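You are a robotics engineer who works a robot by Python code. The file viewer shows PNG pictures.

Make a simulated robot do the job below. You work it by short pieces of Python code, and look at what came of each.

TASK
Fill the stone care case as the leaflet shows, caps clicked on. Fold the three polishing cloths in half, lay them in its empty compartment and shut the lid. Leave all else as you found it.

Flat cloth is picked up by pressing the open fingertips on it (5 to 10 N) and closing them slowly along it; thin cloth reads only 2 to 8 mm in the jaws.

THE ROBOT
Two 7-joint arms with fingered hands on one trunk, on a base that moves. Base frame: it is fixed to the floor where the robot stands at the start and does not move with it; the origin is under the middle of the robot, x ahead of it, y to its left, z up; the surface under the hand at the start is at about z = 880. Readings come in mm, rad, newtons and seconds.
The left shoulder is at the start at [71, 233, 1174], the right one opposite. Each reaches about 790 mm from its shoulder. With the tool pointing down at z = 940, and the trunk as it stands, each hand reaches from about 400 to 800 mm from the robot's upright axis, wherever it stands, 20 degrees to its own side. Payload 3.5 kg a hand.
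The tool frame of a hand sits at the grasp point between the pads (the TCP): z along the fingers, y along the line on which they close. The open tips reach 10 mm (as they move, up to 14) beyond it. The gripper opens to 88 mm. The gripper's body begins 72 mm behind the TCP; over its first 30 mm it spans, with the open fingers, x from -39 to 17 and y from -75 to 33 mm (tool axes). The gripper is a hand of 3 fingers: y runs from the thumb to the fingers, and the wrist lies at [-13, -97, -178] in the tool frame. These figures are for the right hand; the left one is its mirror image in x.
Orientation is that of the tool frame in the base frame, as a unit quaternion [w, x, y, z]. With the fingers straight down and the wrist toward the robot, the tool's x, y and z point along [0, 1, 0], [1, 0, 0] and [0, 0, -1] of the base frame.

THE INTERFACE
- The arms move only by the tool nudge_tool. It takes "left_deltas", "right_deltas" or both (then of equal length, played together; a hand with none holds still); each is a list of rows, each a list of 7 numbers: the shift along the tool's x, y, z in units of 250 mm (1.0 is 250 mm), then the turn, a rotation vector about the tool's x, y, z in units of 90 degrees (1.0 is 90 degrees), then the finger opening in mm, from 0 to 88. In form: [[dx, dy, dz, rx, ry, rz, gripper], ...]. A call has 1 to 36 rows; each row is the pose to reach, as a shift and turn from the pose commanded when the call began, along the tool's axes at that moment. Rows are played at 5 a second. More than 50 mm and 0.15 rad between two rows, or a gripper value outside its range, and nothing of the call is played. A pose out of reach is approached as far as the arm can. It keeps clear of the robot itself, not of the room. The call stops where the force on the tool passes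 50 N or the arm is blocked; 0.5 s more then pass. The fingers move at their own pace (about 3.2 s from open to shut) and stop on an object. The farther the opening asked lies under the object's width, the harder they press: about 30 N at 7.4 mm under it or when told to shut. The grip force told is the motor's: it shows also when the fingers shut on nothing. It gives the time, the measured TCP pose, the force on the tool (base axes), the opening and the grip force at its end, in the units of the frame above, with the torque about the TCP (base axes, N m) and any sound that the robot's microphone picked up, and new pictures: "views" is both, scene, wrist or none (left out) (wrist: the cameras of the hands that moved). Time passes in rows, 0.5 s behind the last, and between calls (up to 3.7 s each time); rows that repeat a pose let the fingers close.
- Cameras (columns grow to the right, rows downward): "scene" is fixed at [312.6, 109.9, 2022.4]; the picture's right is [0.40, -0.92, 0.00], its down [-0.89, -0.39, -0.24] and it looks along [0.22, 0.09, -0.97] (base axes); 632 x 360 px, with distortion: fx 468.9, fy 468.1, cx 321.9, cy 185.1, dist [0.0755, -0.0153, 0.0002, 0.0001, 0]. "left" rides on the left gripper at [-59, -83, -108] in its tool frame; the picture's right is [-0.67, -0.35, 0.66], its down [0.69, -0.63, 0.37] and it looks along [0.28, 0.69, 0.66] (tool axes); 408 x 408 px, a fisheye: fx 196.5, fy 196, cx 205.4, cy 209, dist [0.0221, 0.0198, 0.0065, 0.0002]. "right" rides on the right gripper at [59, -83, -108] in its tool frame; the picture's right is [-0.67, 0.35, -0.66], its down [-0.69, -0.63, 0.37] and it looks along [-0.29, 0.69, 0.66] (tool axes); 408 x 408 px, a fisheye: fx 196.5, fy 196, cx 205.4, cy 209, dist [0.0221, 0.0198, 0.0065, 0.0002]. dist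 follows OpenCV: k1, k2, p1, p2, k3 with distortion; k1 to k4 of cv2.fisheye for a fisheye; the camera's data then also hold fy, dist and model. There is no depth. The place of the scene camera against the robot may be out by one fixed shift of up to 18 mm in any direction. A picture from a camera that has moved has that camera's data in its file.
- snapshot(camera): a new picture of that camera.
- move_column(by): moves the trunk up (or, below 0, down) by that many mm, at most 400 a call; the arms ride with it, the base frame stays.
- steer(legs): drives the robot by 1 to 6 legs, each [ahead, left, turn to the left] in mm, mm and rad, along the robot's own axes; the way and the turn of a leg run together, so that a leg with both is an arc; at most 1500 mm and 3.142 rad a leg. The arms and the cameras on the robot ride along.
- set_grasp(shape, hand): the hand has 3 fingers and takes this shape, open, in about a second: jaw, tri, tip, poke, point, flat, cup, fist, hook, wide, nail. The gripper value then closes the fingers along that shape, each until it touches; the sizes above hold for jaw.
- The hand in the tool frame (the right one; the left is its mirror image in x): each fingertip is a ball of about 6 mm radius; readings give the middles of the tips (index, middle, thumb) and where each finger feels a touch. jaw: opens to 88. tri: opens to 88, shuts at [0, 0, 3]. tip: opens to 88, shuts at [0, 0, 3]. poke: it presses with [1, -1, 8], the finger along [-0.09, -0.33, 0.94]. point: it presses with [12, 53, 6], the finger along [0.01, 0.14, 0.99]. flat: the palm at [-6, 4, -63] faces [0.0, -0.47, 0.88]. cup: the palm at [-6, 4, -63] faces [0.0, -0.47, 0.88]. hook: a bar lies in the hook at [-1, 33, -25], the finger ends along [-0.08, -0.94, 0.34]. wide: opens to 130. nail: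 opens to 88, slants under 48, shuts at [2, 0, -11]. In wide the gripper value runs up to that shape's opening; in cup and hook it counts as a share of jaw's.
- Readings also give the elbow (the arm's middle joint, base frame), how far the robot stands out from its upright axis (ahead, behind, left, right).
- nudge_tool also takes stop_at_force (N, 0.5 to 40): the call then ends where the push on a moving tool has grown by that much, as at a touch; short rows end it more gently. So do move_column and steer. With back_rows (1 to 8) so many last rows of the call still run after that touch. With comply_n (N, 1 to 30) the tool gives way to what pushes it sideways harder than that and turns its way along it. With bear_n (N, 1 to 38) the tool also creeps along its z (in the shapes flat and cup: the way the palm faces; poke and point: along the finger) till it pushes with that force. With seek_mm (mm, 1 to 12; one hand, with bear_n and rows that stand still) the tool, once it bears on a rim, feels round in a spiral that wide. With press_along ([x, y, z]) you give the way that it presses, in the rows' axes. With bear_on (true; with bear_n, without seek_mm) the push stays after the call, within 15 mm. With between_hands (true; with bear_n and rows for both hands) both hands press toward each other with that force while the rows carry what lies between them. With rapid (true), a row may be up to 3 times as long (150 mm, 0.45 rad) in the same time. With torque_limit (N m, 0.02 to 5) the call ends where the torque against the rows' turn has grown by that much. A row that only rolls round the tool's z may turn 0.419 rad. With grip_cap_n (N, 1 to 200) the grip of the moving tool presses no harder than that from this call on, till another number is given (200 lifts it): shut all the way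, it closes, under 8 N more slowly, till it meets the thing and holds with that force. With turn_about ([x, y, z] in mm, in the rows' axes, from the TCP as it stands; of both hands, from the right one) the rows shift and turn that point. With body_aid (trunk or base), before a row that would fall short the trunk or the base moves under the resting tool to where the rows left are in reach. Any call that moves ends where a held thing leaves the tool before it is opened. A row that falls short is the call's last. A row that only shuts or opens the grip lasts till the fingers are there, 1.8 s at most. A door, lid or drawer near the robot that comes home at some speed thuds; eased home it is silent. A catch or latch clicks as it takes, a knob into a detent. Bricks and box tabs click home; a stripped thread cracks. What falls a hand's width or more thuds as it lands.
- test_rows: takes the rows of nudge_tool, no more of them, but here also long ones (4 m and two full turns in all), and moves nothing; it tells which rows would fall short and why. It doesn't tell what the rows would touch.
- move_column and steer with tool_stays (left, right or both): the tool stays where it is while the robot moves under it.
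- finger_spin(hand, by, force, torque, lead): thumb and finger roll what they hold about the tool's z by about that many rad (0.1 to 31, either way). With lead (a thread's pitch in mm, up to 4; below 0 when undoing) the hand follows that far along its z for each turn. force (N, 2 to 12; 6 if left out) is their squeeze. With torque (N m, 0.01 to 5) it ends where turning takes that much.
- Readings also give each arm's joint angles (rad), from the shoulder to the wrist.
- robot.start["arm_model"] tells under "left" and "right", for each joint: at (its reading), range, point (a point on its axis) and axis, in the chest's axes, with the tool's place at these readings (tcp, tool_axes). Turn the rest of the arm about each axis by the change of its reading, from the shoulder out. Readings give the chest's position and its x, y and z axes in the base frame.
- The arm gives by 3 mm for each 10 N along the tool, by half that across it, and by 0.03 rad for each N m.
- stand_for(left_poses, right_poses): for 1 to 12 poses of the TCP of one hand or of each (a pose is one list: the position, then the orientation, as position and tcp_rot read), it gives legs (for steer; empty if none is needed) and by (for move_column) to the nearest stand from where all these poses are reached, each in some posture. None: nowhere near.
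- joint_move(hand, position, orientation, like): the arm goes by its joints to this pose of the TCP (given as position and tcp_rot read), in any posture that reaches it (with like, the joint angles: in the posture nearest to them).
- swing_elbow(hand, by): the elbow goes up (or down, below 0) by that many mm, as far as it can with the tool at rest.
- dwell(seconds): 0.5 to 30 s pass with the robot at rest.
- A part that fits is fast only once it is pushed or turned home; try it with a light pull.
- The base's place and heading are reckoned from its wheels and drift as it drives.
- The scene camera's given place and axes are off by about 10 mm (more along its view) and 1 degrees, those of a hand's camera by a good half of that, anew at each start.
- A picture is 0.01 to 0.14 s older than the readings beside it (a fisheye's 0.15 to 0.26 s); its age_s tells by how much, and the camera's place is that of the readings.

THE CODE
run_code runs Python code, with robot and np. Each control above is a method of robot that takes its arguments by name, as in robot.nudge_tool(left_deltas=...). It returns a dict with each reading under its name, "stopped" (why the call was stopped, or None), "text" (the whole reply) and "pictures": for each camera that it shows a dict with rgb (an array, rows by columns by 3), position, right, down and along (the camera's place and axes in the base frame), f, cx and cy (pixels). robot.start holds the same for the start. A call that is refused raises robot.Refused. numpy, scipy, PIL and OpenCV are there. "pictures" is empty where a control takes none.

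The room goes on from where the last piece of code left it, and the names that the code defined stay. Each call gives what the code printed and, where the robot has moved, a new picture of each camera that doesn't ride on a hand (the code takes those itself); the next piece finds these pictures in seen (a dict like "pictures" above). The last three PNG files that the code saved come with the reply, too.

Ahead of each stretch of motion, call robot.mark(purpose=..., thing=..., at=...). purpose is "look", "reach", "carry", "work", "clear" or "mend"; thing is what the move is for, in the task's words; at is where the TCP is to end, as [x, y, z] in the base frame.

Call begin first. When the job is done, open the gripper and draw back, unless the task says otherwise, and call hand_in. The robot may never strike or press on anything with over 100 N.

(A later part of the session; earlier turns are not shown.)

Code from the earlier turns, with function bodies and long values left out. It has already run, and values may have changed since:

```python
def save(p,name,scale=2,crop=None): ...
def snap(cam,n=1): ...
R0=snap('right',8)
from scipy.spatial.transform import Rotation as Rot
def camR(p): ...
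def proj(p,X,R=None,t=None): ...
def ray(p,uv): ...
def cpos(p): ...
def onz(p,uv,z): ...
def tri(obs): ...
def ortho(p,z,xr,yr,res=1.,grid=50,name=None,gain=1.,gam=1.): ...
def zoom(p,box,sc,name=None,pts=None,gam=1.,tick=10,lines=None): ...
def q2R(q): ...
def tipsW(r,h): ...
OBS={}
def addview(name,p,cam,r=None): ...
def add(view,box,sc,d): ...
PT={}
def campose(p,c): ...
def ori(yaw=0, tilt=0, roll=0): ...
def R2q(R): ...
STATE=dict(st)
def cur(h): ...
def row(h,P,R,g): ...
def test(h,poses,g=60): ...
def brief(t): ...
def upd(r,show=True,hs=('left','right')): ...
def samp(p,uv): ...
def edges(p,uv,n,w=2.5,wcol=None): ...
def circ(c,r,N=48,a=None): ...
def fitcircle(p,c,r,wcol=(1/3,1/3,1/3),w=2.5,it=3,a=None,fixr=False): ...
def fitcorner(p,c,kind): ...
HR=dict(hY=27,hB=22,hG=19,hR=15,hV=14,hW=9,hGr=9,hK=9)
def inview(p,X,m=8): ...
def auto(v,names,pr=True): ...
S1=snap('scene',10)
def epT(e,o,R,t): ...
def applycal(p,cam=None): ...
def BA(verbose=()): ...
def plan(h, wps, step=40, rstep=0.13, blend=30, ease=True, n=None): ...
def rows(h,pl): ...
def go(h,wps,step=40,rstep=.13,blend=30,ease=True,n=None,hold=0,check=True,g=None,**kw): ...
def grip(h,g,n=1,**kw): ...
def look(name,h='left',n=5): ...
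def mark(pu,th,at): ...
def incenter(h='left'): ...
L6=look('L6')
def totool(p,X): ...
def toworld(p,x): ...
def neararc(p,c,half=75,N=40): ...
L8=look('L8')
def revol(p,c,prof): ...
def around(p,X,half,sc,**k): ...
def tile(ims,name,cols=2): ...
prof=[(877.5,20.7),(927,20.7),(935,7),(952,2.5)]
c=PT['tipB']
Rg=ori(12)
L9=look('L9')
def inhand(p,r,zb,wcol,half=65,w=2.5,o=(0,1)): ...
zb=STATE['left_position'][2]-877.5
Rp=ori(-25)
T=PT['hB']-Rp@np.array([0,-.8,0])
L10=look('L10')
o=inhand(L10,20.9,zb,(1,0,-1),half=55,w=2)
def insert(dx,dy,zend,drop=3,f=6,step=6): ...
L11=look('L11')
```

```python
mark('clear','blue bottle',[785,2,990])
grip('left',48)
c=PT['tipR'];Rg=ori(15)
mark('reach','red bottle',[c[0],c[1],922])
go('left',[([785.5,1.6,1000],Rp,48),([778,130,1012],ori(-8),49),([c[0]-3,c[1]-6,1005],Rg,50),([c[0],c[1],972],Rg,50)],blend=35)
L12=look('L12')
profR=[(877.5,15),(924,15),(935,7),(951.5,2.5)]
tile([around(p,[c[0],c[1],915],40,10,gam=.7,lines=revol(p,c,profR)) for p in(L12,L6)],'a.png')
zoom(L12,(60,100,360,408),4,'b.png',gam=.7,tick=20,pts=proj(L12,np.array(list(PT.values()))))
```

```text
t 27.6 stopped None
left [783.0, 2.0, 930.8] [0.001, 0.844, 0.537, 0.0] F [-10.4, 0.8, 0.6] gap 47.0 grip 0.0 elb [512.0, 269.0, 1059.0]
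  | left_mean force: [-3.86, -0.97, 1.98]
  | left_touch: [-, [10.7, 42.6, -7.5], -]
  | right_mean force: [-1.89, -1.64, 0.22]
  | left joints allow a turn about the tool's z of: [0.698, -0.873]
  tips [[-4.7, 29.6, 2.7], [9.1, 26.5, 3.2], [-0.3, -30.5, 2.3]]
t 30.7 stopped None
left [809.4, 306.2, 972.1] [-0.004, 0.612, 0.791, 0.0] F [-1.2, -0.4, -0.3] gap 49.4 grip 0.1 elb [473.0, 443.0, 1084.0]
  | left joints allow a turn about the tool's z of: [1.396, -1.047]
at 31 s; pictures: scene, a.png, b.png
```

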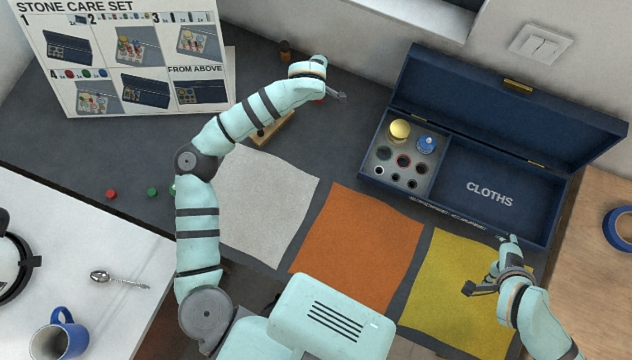

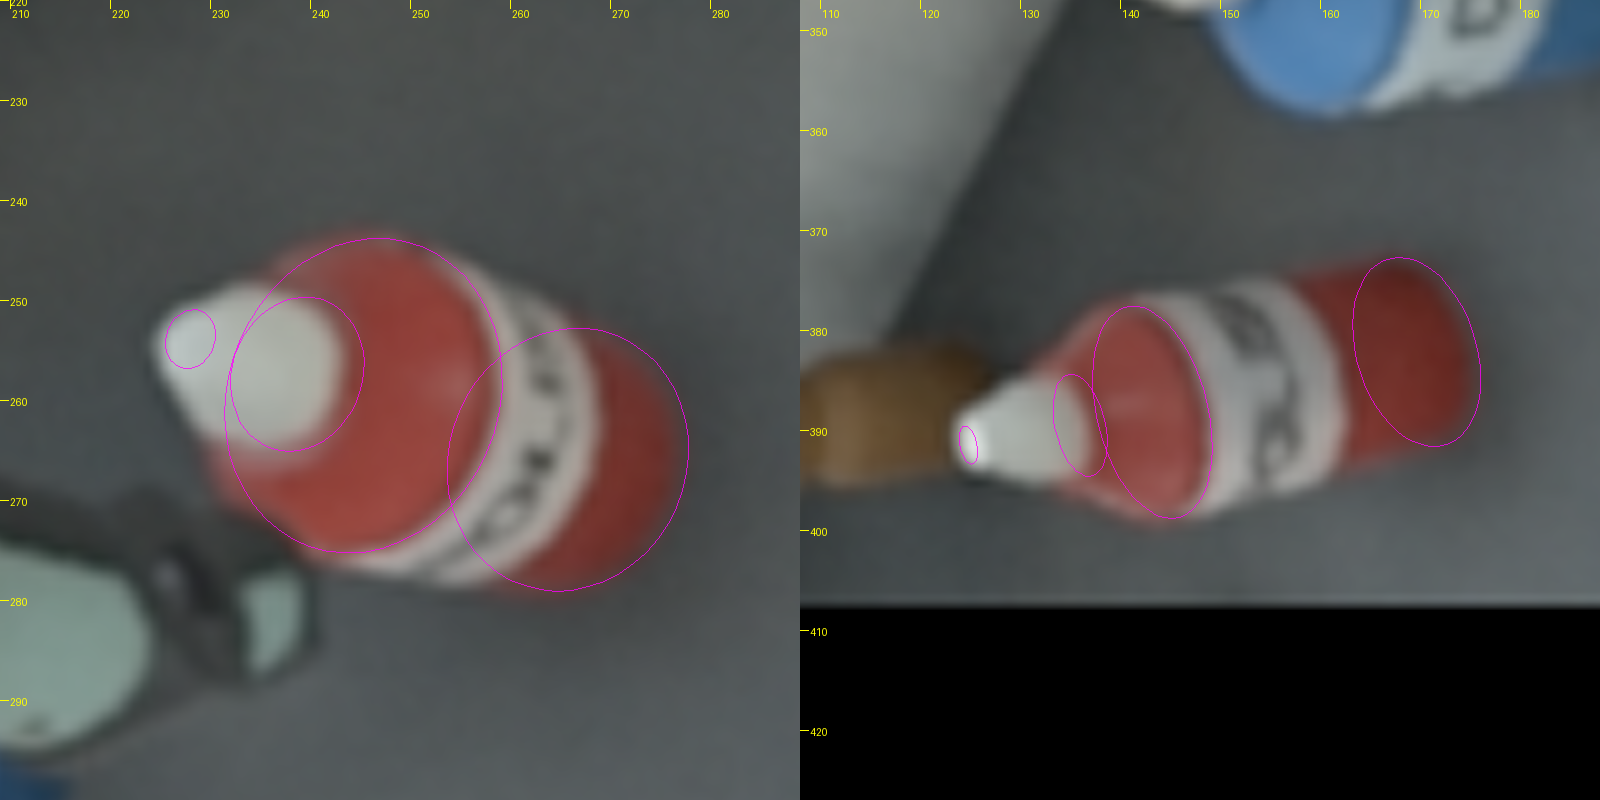

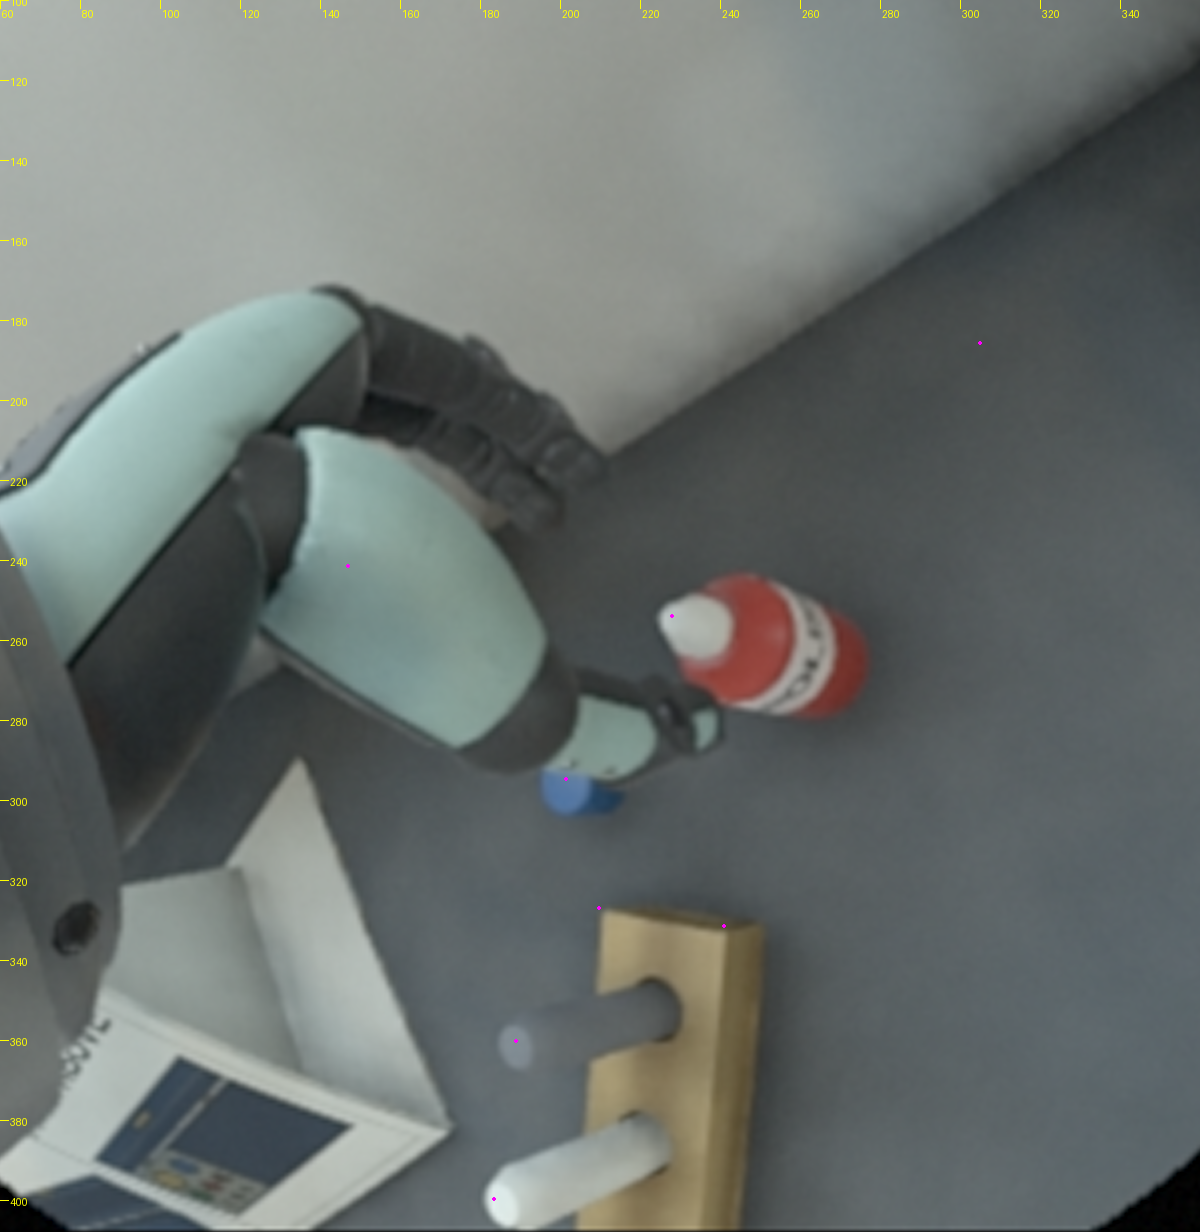

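```python
S2=snap('scene',8);S2['cam']='scene';applycal(S2)
for n in('hG','hR','hV','hW'): print(n,fitcircle(S2,PT[n],HR[n])[0]-fitcircle(S1,PT[n],HR[n])[0])
add('L12',(60,100),4,dict(tipR=(666,618),capB=(566,789),sGr=(515,1046),sW=(501,1203),blk4=(603,909),blk1=(727,928)))
OBS[('L6','tipR')]=np.array([124.6,391.])
BA(['tipR','capB','vial','sGr','sW','hR'])
c=PT['tipR'];T=c-Rg@np.array([.3,-.8,0])
go('left',[([T[0],T[1],920.5],Rg,46)],step=25)
grip('left',0,2,grip_cap_n=14);L13=look('L13');print(incenter())
zb=STATE['left_position'][2]-877.5
print(zb,inhand(L13,15,zb,(-1,.5,.5)))
around(L13,[c[0],c[1],910],50,10,name='a.png',gam=.7,lines=revol(L13,c,profR))
```

```text
hG [ 0.  -0.1  0. ]
hR [-0.1  0.1  0. ]
hV [-0.  0.  0.]
hW [0. 0. 0.]
scene [1.02, 0.89, -0.1] [10.5  4.1 -9.7] sd [0.2, 0.19, 0.16] [3.9 3.8 2.4]
left [-0.01, 0.09, -0.05] [-1.5 -1.1 -1.9] sd [0.13, 0.12, 0.13] [1.6 1.1 1.5]
right [-0.17, 0.34, -0.31] [-1.7  0.9 -1.6] sd [0.16, 0.17, 0.15] [1.6 1.4 1.7]
epochs {0: ([-3.2, -0.9], np.float64(-0.04))} view errs max 0.1 0.61
blk1 [743.  343.7 897.7] sd [1.4 1.4 2.3] 6 {'R0': [-0.1, 1.0], 'L2': [-0.2, -1.0]}
cFLt [644.6 128.8 933.1] sd [1.1 1.  2.2] 6 {'R2': [-0.9, 0.5]}
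capB [796.9 391.6 893.2] sd [1.6 1.8 2.5] 6 {'L12': [0.1, -1.0]}
hK [676.4  -4.3 909.3] sd [1. 1. 2.] 8 {'L0': [0.9, -0.4]}
hR [723.5  36.8 909.1] sd [1. 1. 2.] 12 {}
lidL [ 874.   129.4 1123.6] sd [2.4 1.7 2.3] 4 {'S0': [-0.5, -1.6], 'L0': [0.5, 1.4], 'L2': [1.2, -0.9]}
lidR [ 871.5 -342.5 1123.5] sd [2.3 1.9 2.3] 3 {'L0': [-0.4, -1.2]}
sGr [725.3 370.9 950.1] sd [1.4 1.6 2.2] 4 {}
sW [687.2 385.1 950.1] sd [1.5 1.5 2.2] 3 {}
tipB [824.1 226.1 951.4] sd [1.4 1.4 2.2] 8 {'S0': [0.1, -0.9]}
tipR [806.7 306.7 951. ] sd [1.4 1.6 2.3] 6 {'L8': [-0.9, -0.4]}
vial [882.4 435.6 941.1] sd [2.1 2.6 2.7] 3 {}
t 32.1 stopped None
left [808.4, 306.0, 920.4] [0.001, 0.608, 0.794, 0.0] F [-1.1, -0.6, 0.8] gap 47.2 grip 0.1 elb [471.0, 454.0, 1059.0]
  | left joints allow a turn about the tool's z of: [1.396, -1.222]
t 34.0 stopped None
left [808.5, 306.1, 920.5] [0.002, 0.608, 0.794, 0.001] F [-1.1, -0.6, 0.8] gap 20.2 grip 13.8 elb [471.0, 454.0, 1059.0]
  | left_mean force: [-1.12, -0.59, 0.87]
  | left_touch: [[-4.3, 11.6, 2.8], [7.3, 10.7, 3.3], [-0.5, -15.9, 0.7]]
  | right_mean force: [-0.53, -4.21, -1.78]
  | left joints allow a turn about the tool's z of: [1.396, -1.222]
  tips [[-5.0, 15.6, 2.9], [10.7, 14.3, 2.8], [0.6, -20.2, 1.7]]
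(array([ 1.5, -1.7]), np.float64(18.494385762758565))
43.0 (array([ 1.1, -0.4, 43. ]), np.float64(0.08975492733041762), np.float64(1.0))
at 34 s; pictures: scene, a.png
```

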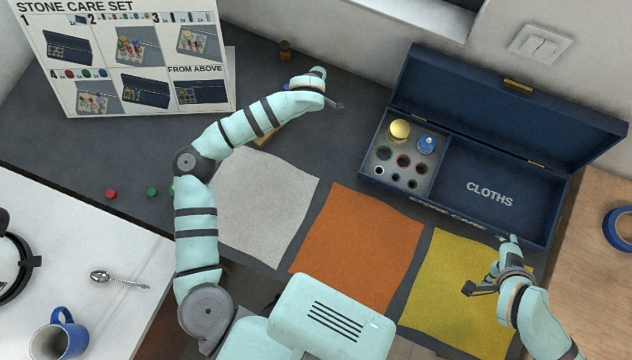

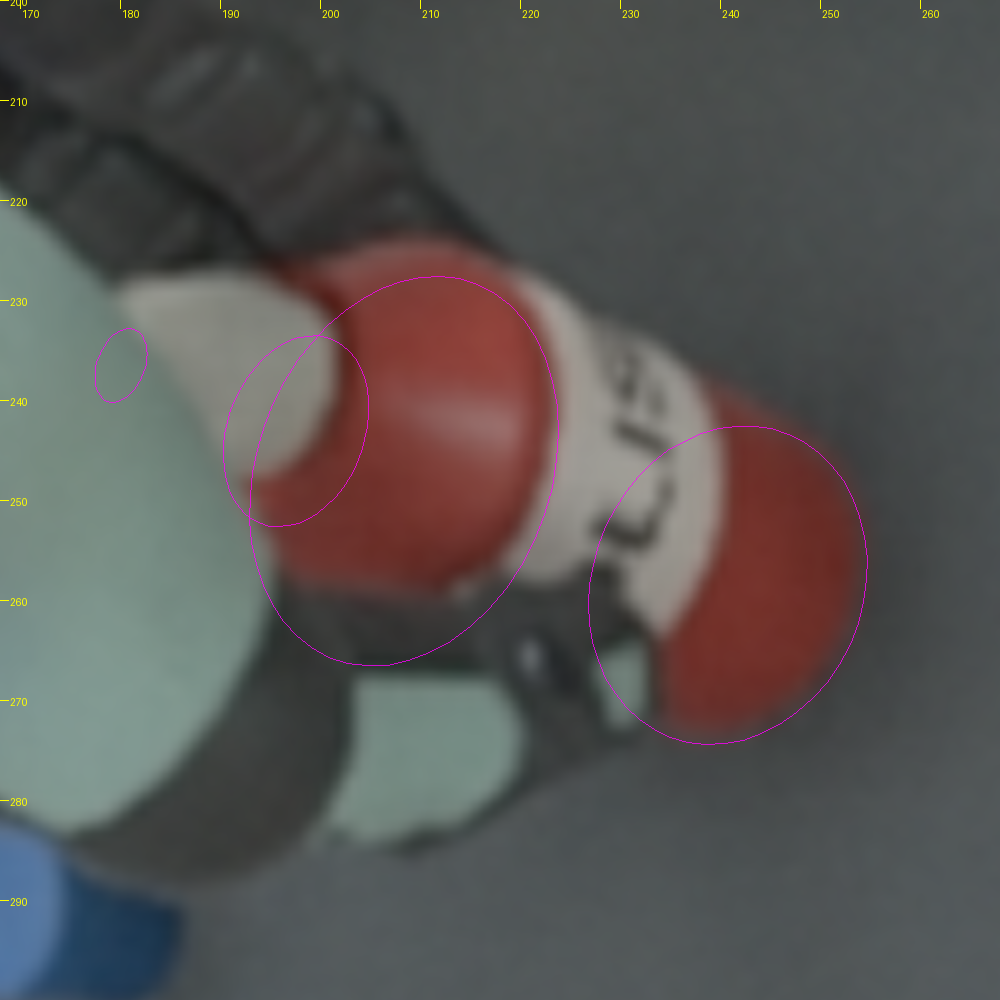

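```python
def ringz(p,c,r,zs,wcol,half=55):
    a=neararc(p,c,half);out=[]
    for z in zs:
        u1=proj(p,circ([c[0],c[1],z+.8],r,a=a));u2=proj(p,circ([c[0],c[1],z-.8],r,a=a));out.append(((samp(p,u2)-samp(p,u1))@np.array(wcol)).mean())
    return zs[int(np.argmax(out))]
zs=np.arange(895,932,.25)
for p in(L12,L6): print(ringz(p,c,15.1,zs,(0,1,0)),ringz(p,c,15.1,zs,(0,-1,0)))
Rp=ori(-8);T=PT['hR']-Rp@np.array([1,-.5,0])
mark('carry','red bottle',[T[0],T[1],929])
go('left',[([800,298,1005],Rg),([T[0],T[1]+8,1005],Rp),([T[0],T[1],959],Rp)],blend=35)
L14=look('L14');print(incenter())
auto('L14',['hV','hW','hGr','hK'])
o=inhand(L14,15,zb,(-1,0,0),half=55,w=2);print(o,toworld(L14,o[0]))
around(L14,PT['hR']+[0,0,15],50,10,name='a.png',gam=.7,lines=[proj(L14,circ(PT['hR'],15.8,64)),proj(L14,circ(toworld(L14,o[0]),15,64))])
```

```text
922.5 900.75
923.25 901.5
t 36.8 stopped None
left [723.8, 34.9, 959.1] [0.001, 0.752, 0.659, 0.001] F [1.1, -1.3, 0.1] gap 20.2 grip 14.1 elb [508.0, 320.0, 1089.0]
  | left_touch: [[-5.3, 12.4, 3.0], [6.1, 11.5, 2.8], [-1.3, -16.2, 1.0]]
  | left joints allow a turn about the tool's z of: [1.745, -1.047]
(array([ 1.8, -1.8]), np.float64(18.427255897799846))
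L14 hV:[-1.3 -0.1] r13.6 e0.07 hW:[-0.7 -1.1] r9.2 e0.04 hGr:[-0.7 -0.6] r8.7 e0.08 hK:[-0.9 -0.1] r12.2 e0.05
(array([ 1.3, -0.8, 43. ]), np.float64(0.06872121492961825), np.float64(1.0)) [723.3  36.3 916.1]
at 37 s; pictures: scene, a.png
```

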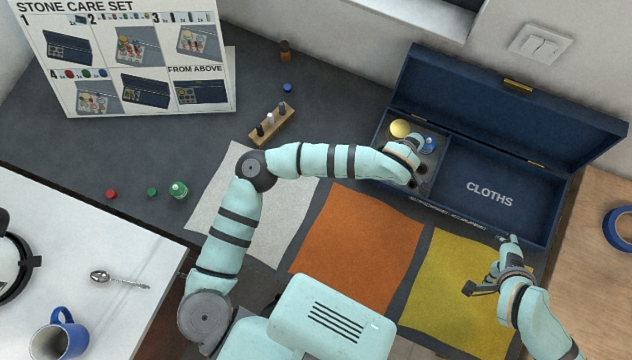

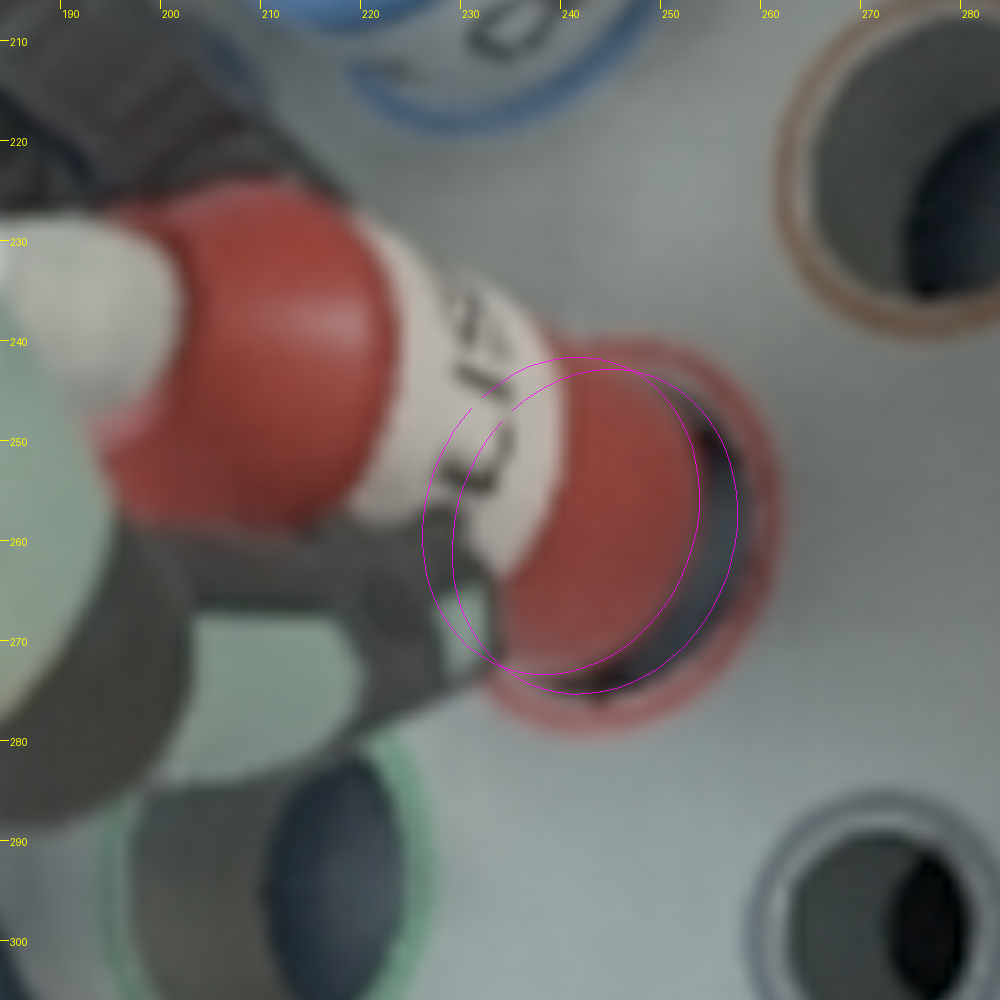

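```python
def axisfit(p,specs,half=50):
    # specs: (tool z, r, wcol)
    o=np.array([0,0.]);P=[]
    for zt,r,wc in specs:
        q=inhand(p,r,zt,wc,half=half,w=3,o=o);o=q[0][:2];P.append(q[0]);print('  ',q)
    P=np.array(P);k=np.polyfit(P[:,2],P[:,:2],1);return k
zg=920.5
k=axisfit(L14,[(zb,15,(-1,0,0)),(zg-901,15.1,(0,-1,0)),(zg-922.7,15.1,(0,1,0))]);print(np.degrees(k[0]),k[1])
```

```text
(array([ 1.3, -0.8, 43. ]), np.float64(0.07717649972106662), np.float64(1.0))
   (array([ 0.8,  0. , 19.5]), np.float64(0.05958504468583758), np.float64(0.8))
   (array([ 0.4,  0.8, -2.2]), np.float64(0.06125612974177255), np.float64(0.75))
[ 1.2 -2. ] [0.4 0.7]
at 37 s; pictures: none, as the robot has not moved
```

```python
def level(R,k):
    a=R@np.array([k[0][0],k[0][1],1.]);a/=np.linalg.norm(a);ax=np.cross(a,[0,0,-1.]);return Rot.from_rotvec(ax).as_matrix()@R
def insert2(H,k,zb,zfloor=886.3,f=6,step=6,over=3):
    p,R=cur('left');R2=level(R,k);foot=np.r_[k[0]*zb+k[1],zb];T=np.array([H[0],H[1],0])-R2@foot
    r=go('left',[([T[0],T[1],p[2]-3],R2),([T[0],T[1],T[2]+zfloor-over],R2)],step=step,blend=0,ease=False,stop_at_force=f)
    p,R=cur('left');print('foot',p+R@foot);return r
r=insert2([722.7,36.4],k,zb)
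L15=look('L15');around(L15,PT['hR']+[0,0,15],60,8,name='a.png',gam=.7)
```

```text
t 38.5 stopped None
left [723.0, 36.1, 928.7] [0.021, 0.752, 0.658, 0.002] F [2.6, -2.3, 4.0] gap 20.2 grip 13.9 elb [510.0, 332.0, 1069.0]
  | left_touch: [[-5.4, 12.7, 3.4], [6.8, 11.5, 3.2], [0.1, -15.7, 2.0]]
  | left joints allow a turn about the tool's z of: [1.745, -1.222]
foot [723.7  36.3 885.7]
at 39 s; pictures: scene, a.png
```

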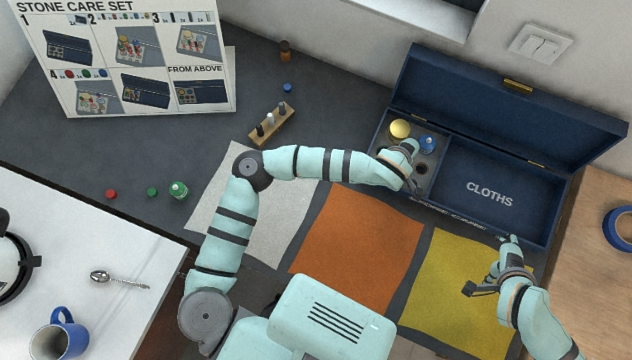

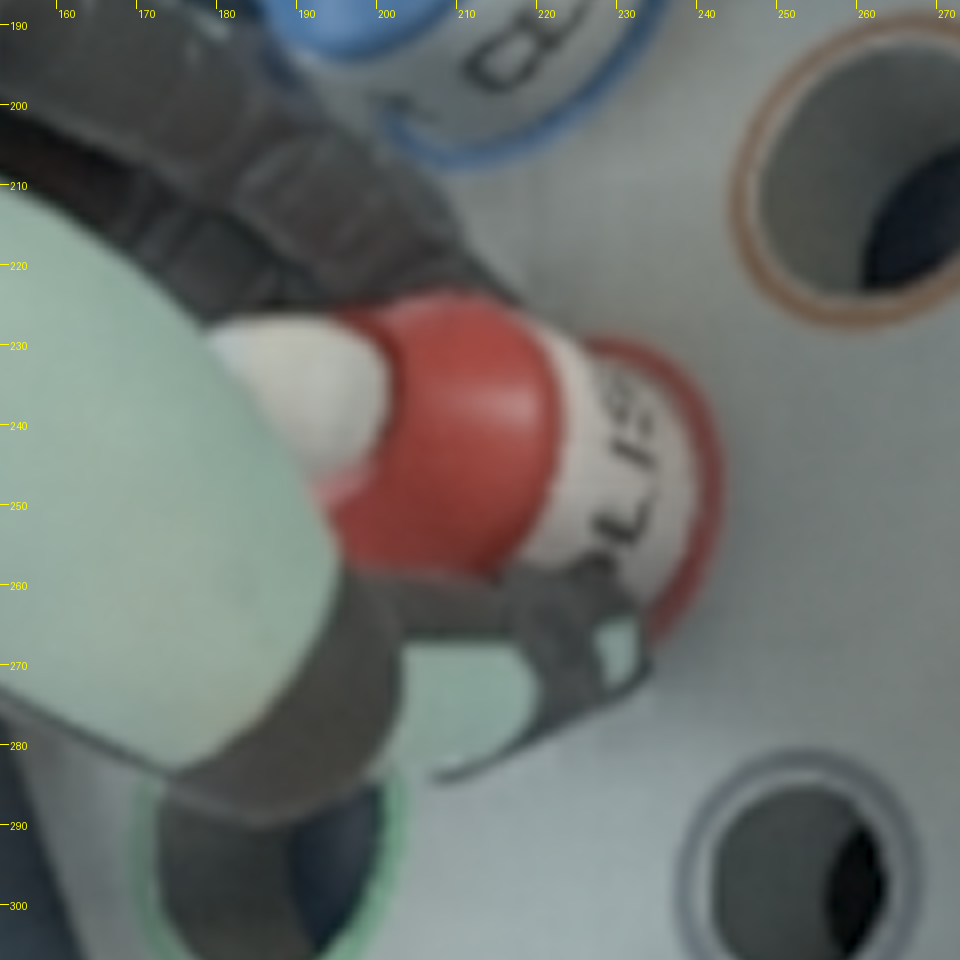

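```python
def wallx(p,ys,x0=915):
    out=[]
    for y in ys:
        X=np.array([[x0,y,877.5]]);uv=proj(p,X);n=proj(p,X+[1,0,0])-uv;t=proj(p,X+[0,1,0])-uv;t/=np.linalg.norm(t);n=n-(n*t).sum()*t;n/=np.linalg.norm(n)
        e,m,ok=edges(p,uv,n,8,(1/3,)*3);out.append(onz(p,e[0],877.5)[:2])
    return np.array(out)
print(wallx(L12,[180,220,260,300]).tolist());print(wallx(L8,[170,220,270]).tolist());print(wallx(S2,[200,300,380,520]).tolist())
c=PT['vial'];profV=[(877.5,13),(915,13),(922,11.5),(941,11.5)]
tile([around(p,[c[0],c[1],910],h,400/h,gam=.6,lines=revol(p,c,profV)) for p,h in((L8,32),(L6,32),(S2,20),(R0,20))],'a.png')
for yaw,tilt,roll in [(20,0,0),(30,0,0),(40,0,0),(50,0,0),(30,10,0),(40,10,0),(50,10,0),(50,0,-15),(50,10,-15),(60,0,-20),(60,10,-20),(70,0,-25)]:
    R=ori(yaw,tilt,roll);print(yaw,tilt,roll,R[:,2].round(2).tolist(),brief(test('left',[([760,200,1020],ori(10)),([870,430,990],R),([882,436,935],R)],40)))
```

```text
[[912.8753514341756, 180.24258916758518], [912.7331491499166, 220.04251957096295], [912.7332013935229, 259.8270098646613], [912.9440375744562, 299.64799156073315]]
[[911.2909176732172, 169.8286446669209], [912.0161815468133, 219.5180949095731], [912.1010625011638, 269.1974138391282]]
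[[913.8092476701013, 199.95088089111673], [914.3102169481667, 299.9620007678381], [915.0501904611706, 380.00332396011413], [913.8354436884013, 519.899747429714]]
20 0 0 [0.0, 0.0, -1.0] every row is in reach
30 0 0 [0.0, 0.0, -1.0] left hand would fall short: row 3 (row 3: the arm is stretched; short by 18.0 mm and 0.0 rad; the last pose is in reach with the trunk moved by -50.0 mm; )
40 0 0 [0.0, 0.0, -1.0] left hand would fall short: row 2, 3 (row 2: the arm is stretched; short by 10.0 mm and 0.017 rad; the last pose is in reach with the trunk moved by -50.0 mm; )
50 0 0 [0.0, 0.0, -1.0] left hand would fall short: row 2, 3 (row 2: the arm is stretched; short by 22.0 mm and 0.052 rad; the last pose is in reach with the trunk moved by -100.0 mm; )
30 10 0 [0.15, 0.09, -0.98] every row is in reach
40 10 0 [0.13, 0.11, -0.98] every row is in reach
50 10 0 [0.11, 0.13, -0.98] every row is in reach
50 0 -15 [0.2, -0.17, -0.97] every row is in reach
50 10 -15 [0.31, -0.04, -0.95] every row is in reach
60 0 -20 [0.3, -0.17, -0.94] every row is in reach
60 10 -20 [0.38, -0.03, -0.93] every row is in reach
70 0 -25 [0.4, -0.14, -0.91] every row is in reach
at 39 s; pictures: scene, a.png
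```

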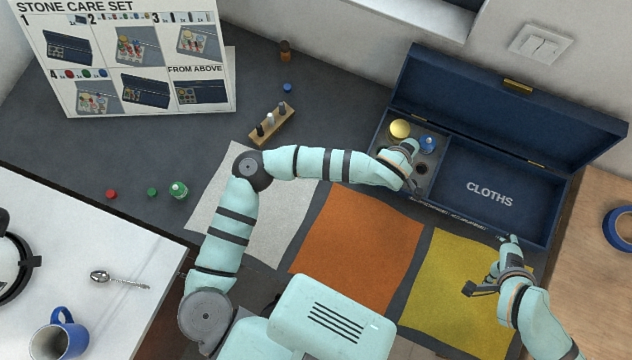

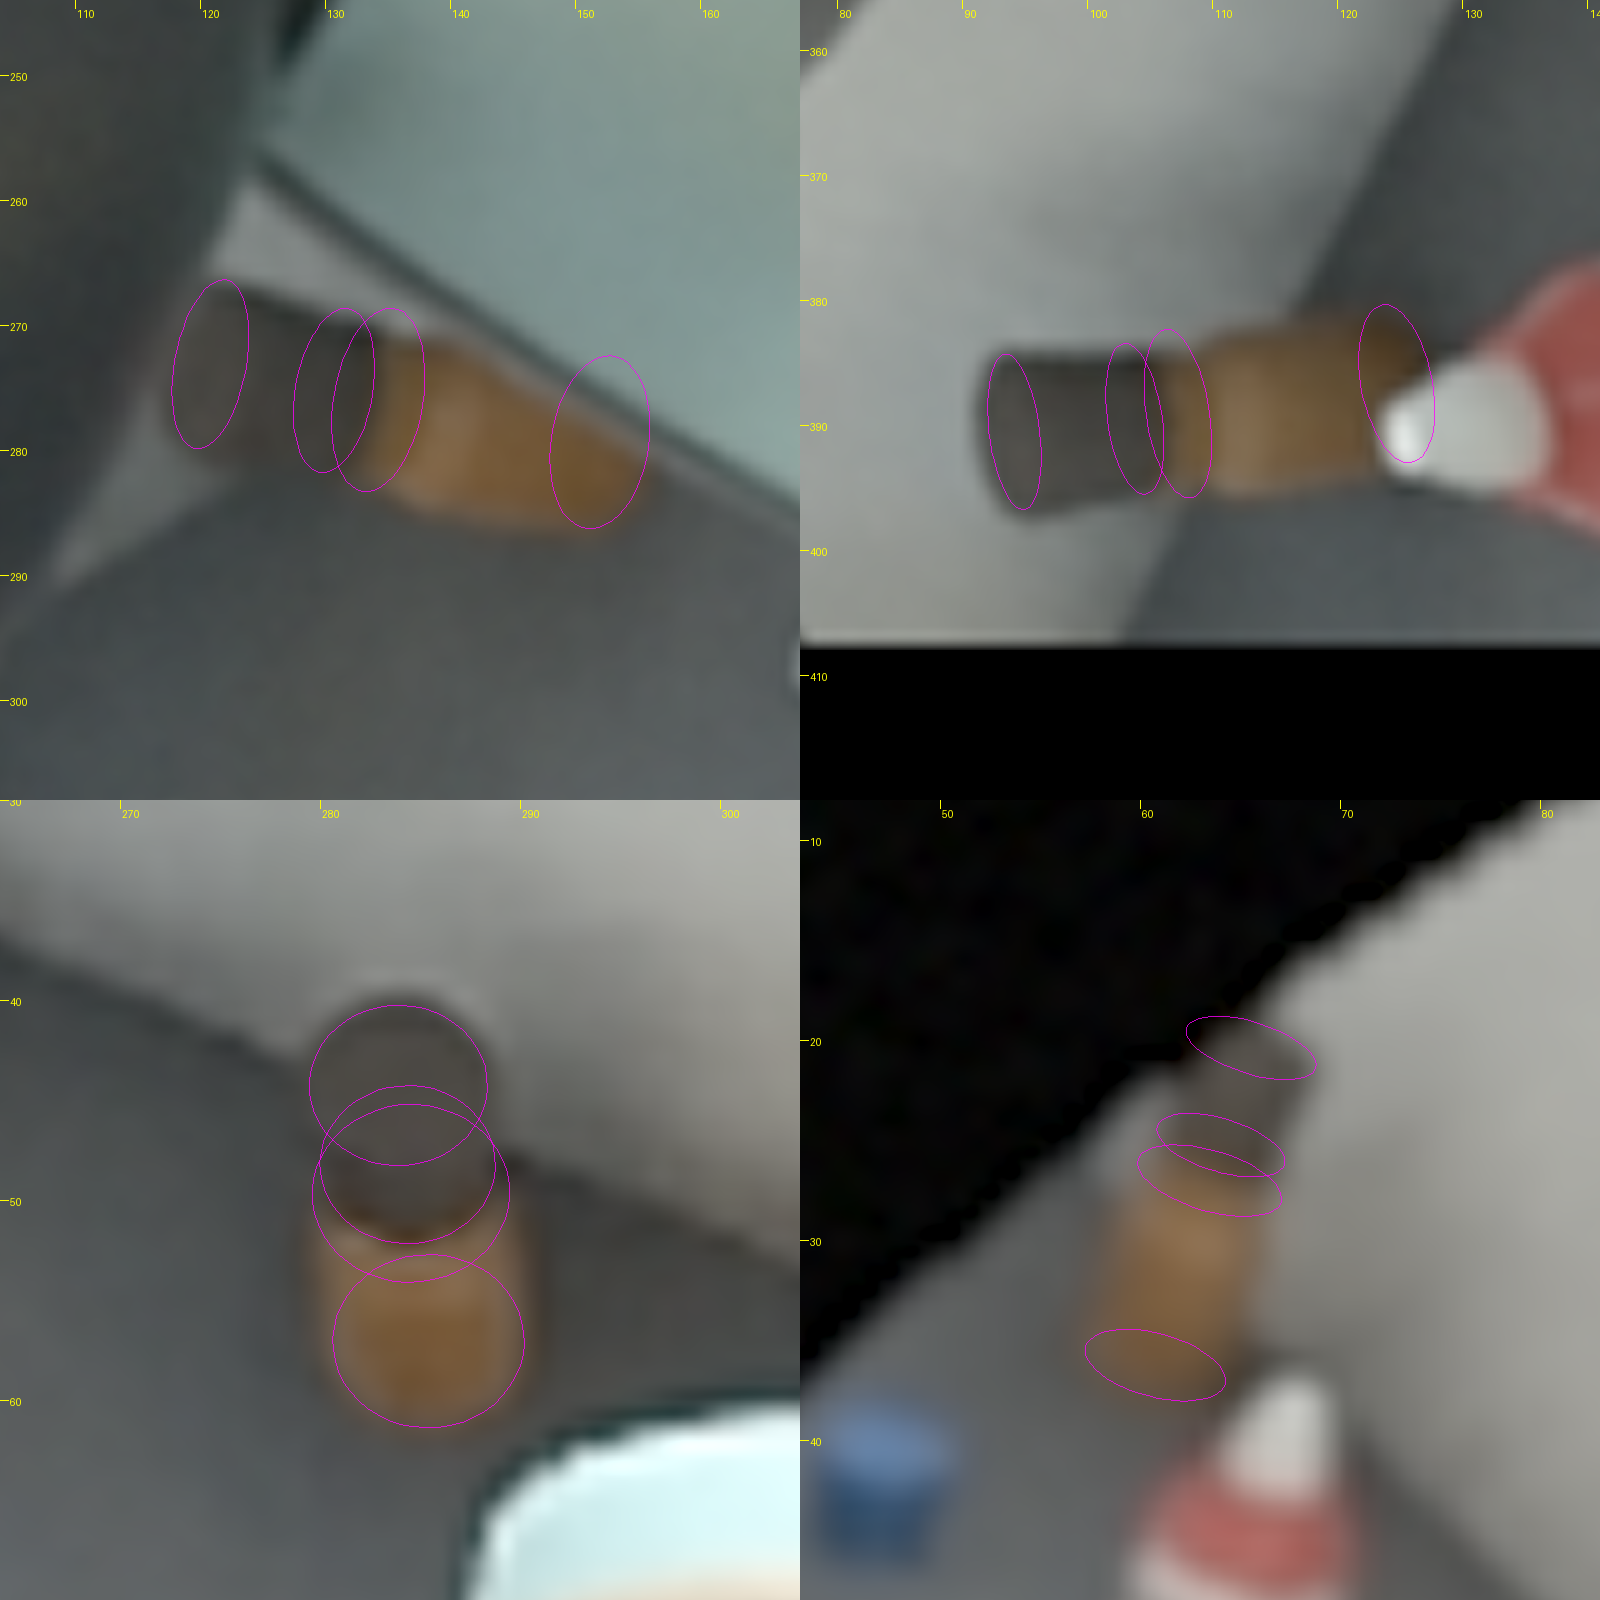

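```python
Rg=ori(62,0,-17);c=np.array([881,436,941.])
t=test('left',[([760,200,1020],ori(10)),([870,430,990],Rg),([882,436,933],Rg)],40);print(brief(t))
if t.startswith('every'):
    mark('clear','red bottle',[723,36,990])
    grip('left',37)
    p,R=cur('left')
    mark('reach','brown vial',[881,436,935])
    go('left',[([p[0],p[1],1003],ori(-8),37),([770,230,1015],ori(25,0,-8),38),([868,428,1000],Rg,38),([876,434,968],Rg,38)],blend=35)
    L16=look('L16')
    tile([around(L16,[c[0],c[1],915],45,9,gam=.6,lines=revol(L16,c,profV)),zoom(L16,(0,0,408,408),2,gam=.7,tick=50,pts=proj(L16,np.array(list(PT.values()))))],'a.png')
```

```text
every row is in reach
t 40.3 stopped None
left [722.9, 36.4, 928.3] [0.021, 0.752, 0.658, 0.002] F [-1.5, -1.7, -0.1] gap 36.1 grip 0.0 elb [510.0, 332.0, 1069.0]
  | left_mean force: [-0.78, -1.75, 0.91]
  | right_mean force: [-1.47, -2.66, 0.49]
  | left joints allow a turn about the tool's z of: [1.745, -1.222]
  tips [[-5.0, 24.3, 4.9], [10.6, 24.4, 2.6], [0.3, -25.8, 2.5]]
t 44.0 stopped None
left [877.7, 434.0, 967.3] [0.141, 0.242, 0.959, -0.036] F [-0.6, -0.4, 1.0] gap 37.0 grip 0.0 elb [490.0, 407.0, 1082.0]
  | left joints allow a turn about the tool's z of: [1.571, -0.175]
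at 44 s; pictures: scene, a.png
```

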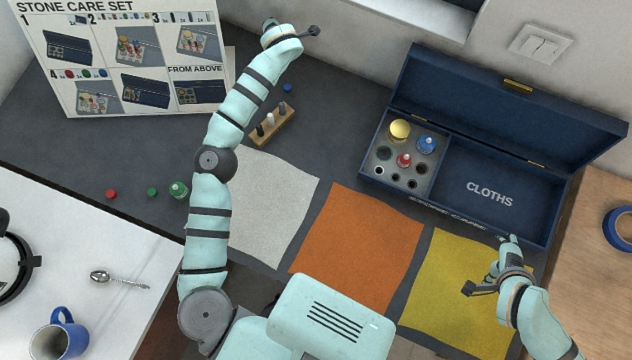

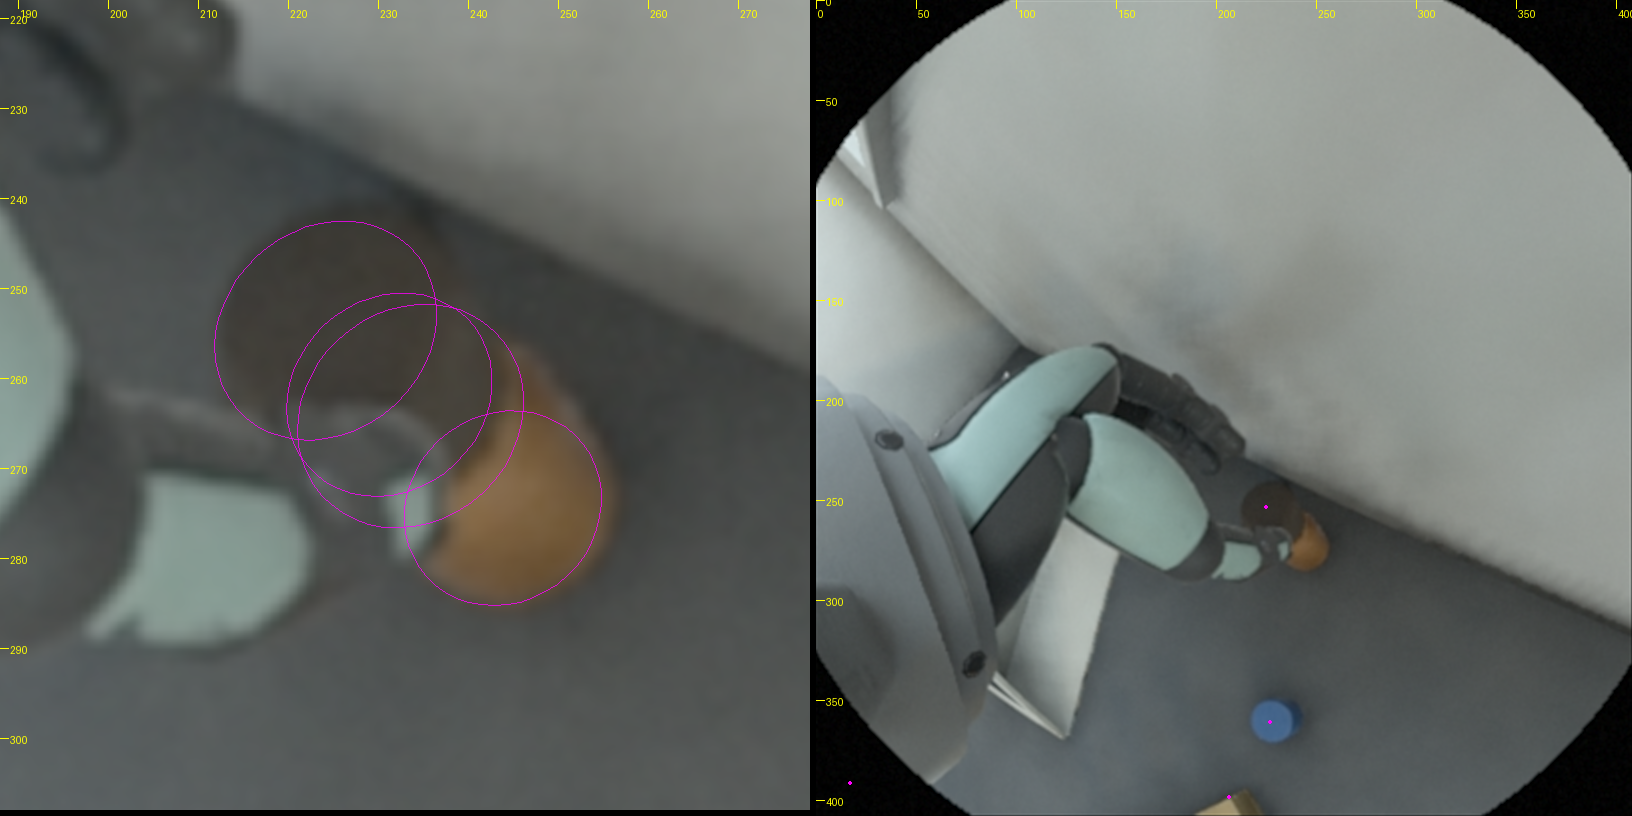

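```python
OBS[('L16','vial')]=proj(L16,c)[0]+[1.2,-.7];OBS[('L16','capB')]=np.array([228.1,360.5])
OBS[('L6','vial')]=np.array([93.8,390.6]);OBS[('L8','vial')]=np.array([120.5,274.2])
BA(['vial','capB'])
c=PT['vial'].copy();T=np.array([c[0],c[1],932.5])-Rg@np.array([1.2,-.5,3])
go('left',[(T,Rg,37)],step=20)
grip('left',0,2,grip_cap_n=12);L17=look('L17');print(incenter())
around(L17,[c[0],c[1],915],45,10,name='a.png',gam=.6,lines=revol(L17,c,profV))
```

```text
scene [1.03, 0.87, -0.05] [ 11.    3.9 -10.2] sd [0.19, 0.19, 0.13] [3.8 3.7 2. ]
left [0.01, 0.08, 0.01] [-1.7 -1.5 -1.8] sd [0.11, 0.11, 0.11] [1.3 0.8 1.4]
right [-0.19, 0.34, -0.26] [-1.6  0.9 -1.6] sd [0.15, 0.16, 0.13] [1.6 1.3 1.6]
epochs {0: ([-3.4, -0.9], np.float64(-0.04))} view errs max 0.11 0.61
blk1 [743.6 343.8 897.8] sd [1.  1.1 2.2] 6 {'R0': [-0.0, 1.0], 'L2': [-0.2, -1.0]}
cFLt [644.9 128.7 933.1] sd [0.9 0.8 2.2] 6 {'R2': [-0.9, 0.5]}
capB [797.9 391.7 893.1] sd [1.1 0.9 2.3] 7 {'L12': [0.1, -1.2]}
hK [676.6  -4.3 909.3] sd [0.8 0.8 2. ] 9 {'L0': [0.9, -0.4]}
lidL [ 874.5  129.1 1123.7] sd [2.3 1.4 2.2] 4 {'S0': [-0.5, -1.6], 'L0': [0.5, 1.5], 'L2': [1.2, -0.9]}
lidR [ 871.4 -343.  1123.6] sd [2.2 1.7 2.2] 3 {'L0': [-0.4, -1.2]}
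tipB [824.6 226.  951.5] sd [1.2 1.1 2.1] 8 {'S0': [0.1, -0.9]}
tipR [807.3 306.6 951.1] sd [1.1 1.3 2.2] 6 {'L8': [-0.9, -0.4]}
vial [882.1 435.3 942. ] sd [1.3 1.3 2.4] 5 {}
t 46.0 stopped None
left [882.1, 434.7, 935.1] [0.144, 0.239, 0.96, -0.033] F [-0.1, -0.9, 0.8] gap 37.0 grip 0.0 elb [492.0, 410.0, 1066.0]
  | left joints allow a turn about the tool's z of: [1.571, -0.175]
t 47.7 stopped None
left [882.1, 434.7, 935.0] [0.144, 0.239, 0.96, -0.033] F [-0.1, -0.9, 0.8] gap 17.0 grip 8.1 elb [492.0, 410.0, 1066.0]
  | left_mean force: [-0.08, -0.89, 0.85]
  | left_touch: [[-3.5, 10.6, 1.4], [8.3, 9.6, 2.7], [0.9, -12.1, 2.0]]
  | right_mean force: [-2.06, -2.55, 1.14]
  | left joints allow a turn about the tool's z of: [1.571, -0.175]
  tips [[-5.0, 13.3, 3.2], [9.1, 13.1, 3.3], [-0.6, -15.7, 2.2]]
(array([ 1.9, -0.5]), np.float64(15.40341299199625))
at 48 s; pictures: scene, a.png
```

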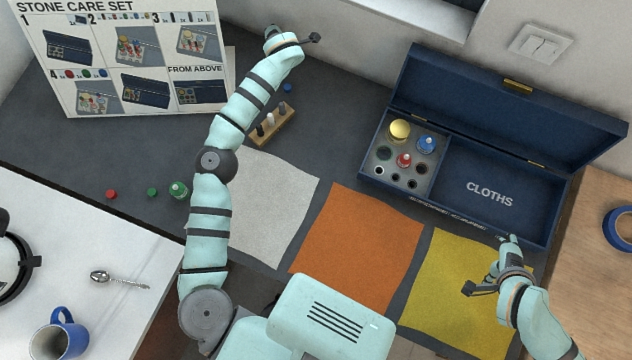

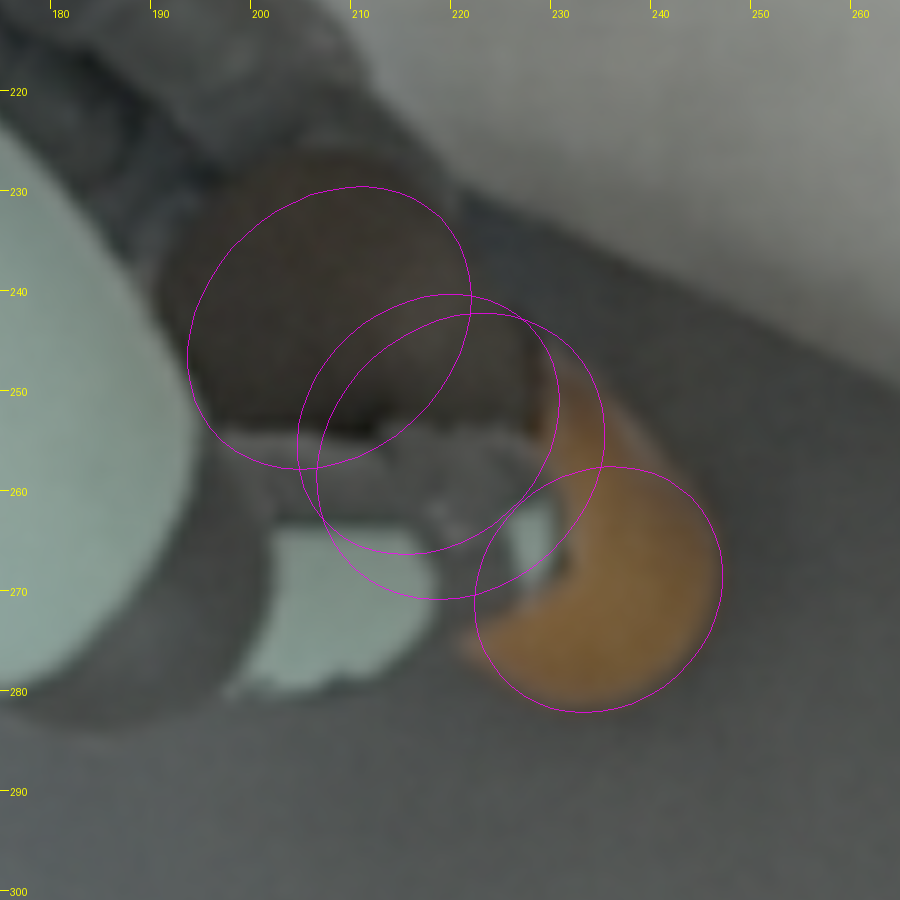

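```python
foot0=totool(L17,[c[0],c[1]+.5,877.5]);top0=totool(L17,[c[0]+1,c[1]+2.5,942]);print(foot0,top0)
Rp=ori(0,0,-17);T=PT['hV']+[0,0,7]-Rp@foot0
mark('carry','brown vial',[T[0],T[1],944])
go('left',[([872,432,1010],Rg),([780,240,1035],ori(30,0,-17)),([T[0],T[1]+6,1035],Rp),(T,Rp)],blend=35)
L18=look('L18');print(incenter())
auto('L18',['hW','hGr','hK'])
fw=toworld(L18,foot0);tw_=toworld(L18,top0);print(fw,tw_)
around(L18,PT['hV']+[0,0,25],45,11,name='a.png',gam=.6,lines=[proj(L18,circ(PT['hV'],13.8,64)),proj(L18,circ(fw,13,64)),proj(L18,circ(tw_,11.5,64))])
```

```text
[17.3  0.7 54.8] [-1.5  3.3 -6.8]
t 52.4 stopped None
left [723.2, -11.4, 976.2] [0.105, 0.699, 0.699, -0.108] F [-1.2, -0.3, 1.0] gap 16.6 grip 8.6 elb [510.0, 312.0, 1083.0]
  | left_touch: [[-3.2, 10.3, 3.2], [8.5, 9.2, 3.2], [-0.2, -12.1, 2.5]]
  | left joints allow a turn about the tool's z of: [1.92, -1.047]
(array([ 2.7, -0.7]), np.float64(15.739148244283491))
L18 hW:[2.5 1.5] r9.3 e0.05 hGr:[2.5 1.2] r8.7 e0.11 hK:[2.5 0.7] r12.5 e0.05
[723.6 -11.2 918.7] [726.5 -10.8 983.2]
at 52 s; pictures: scene, a.png
```

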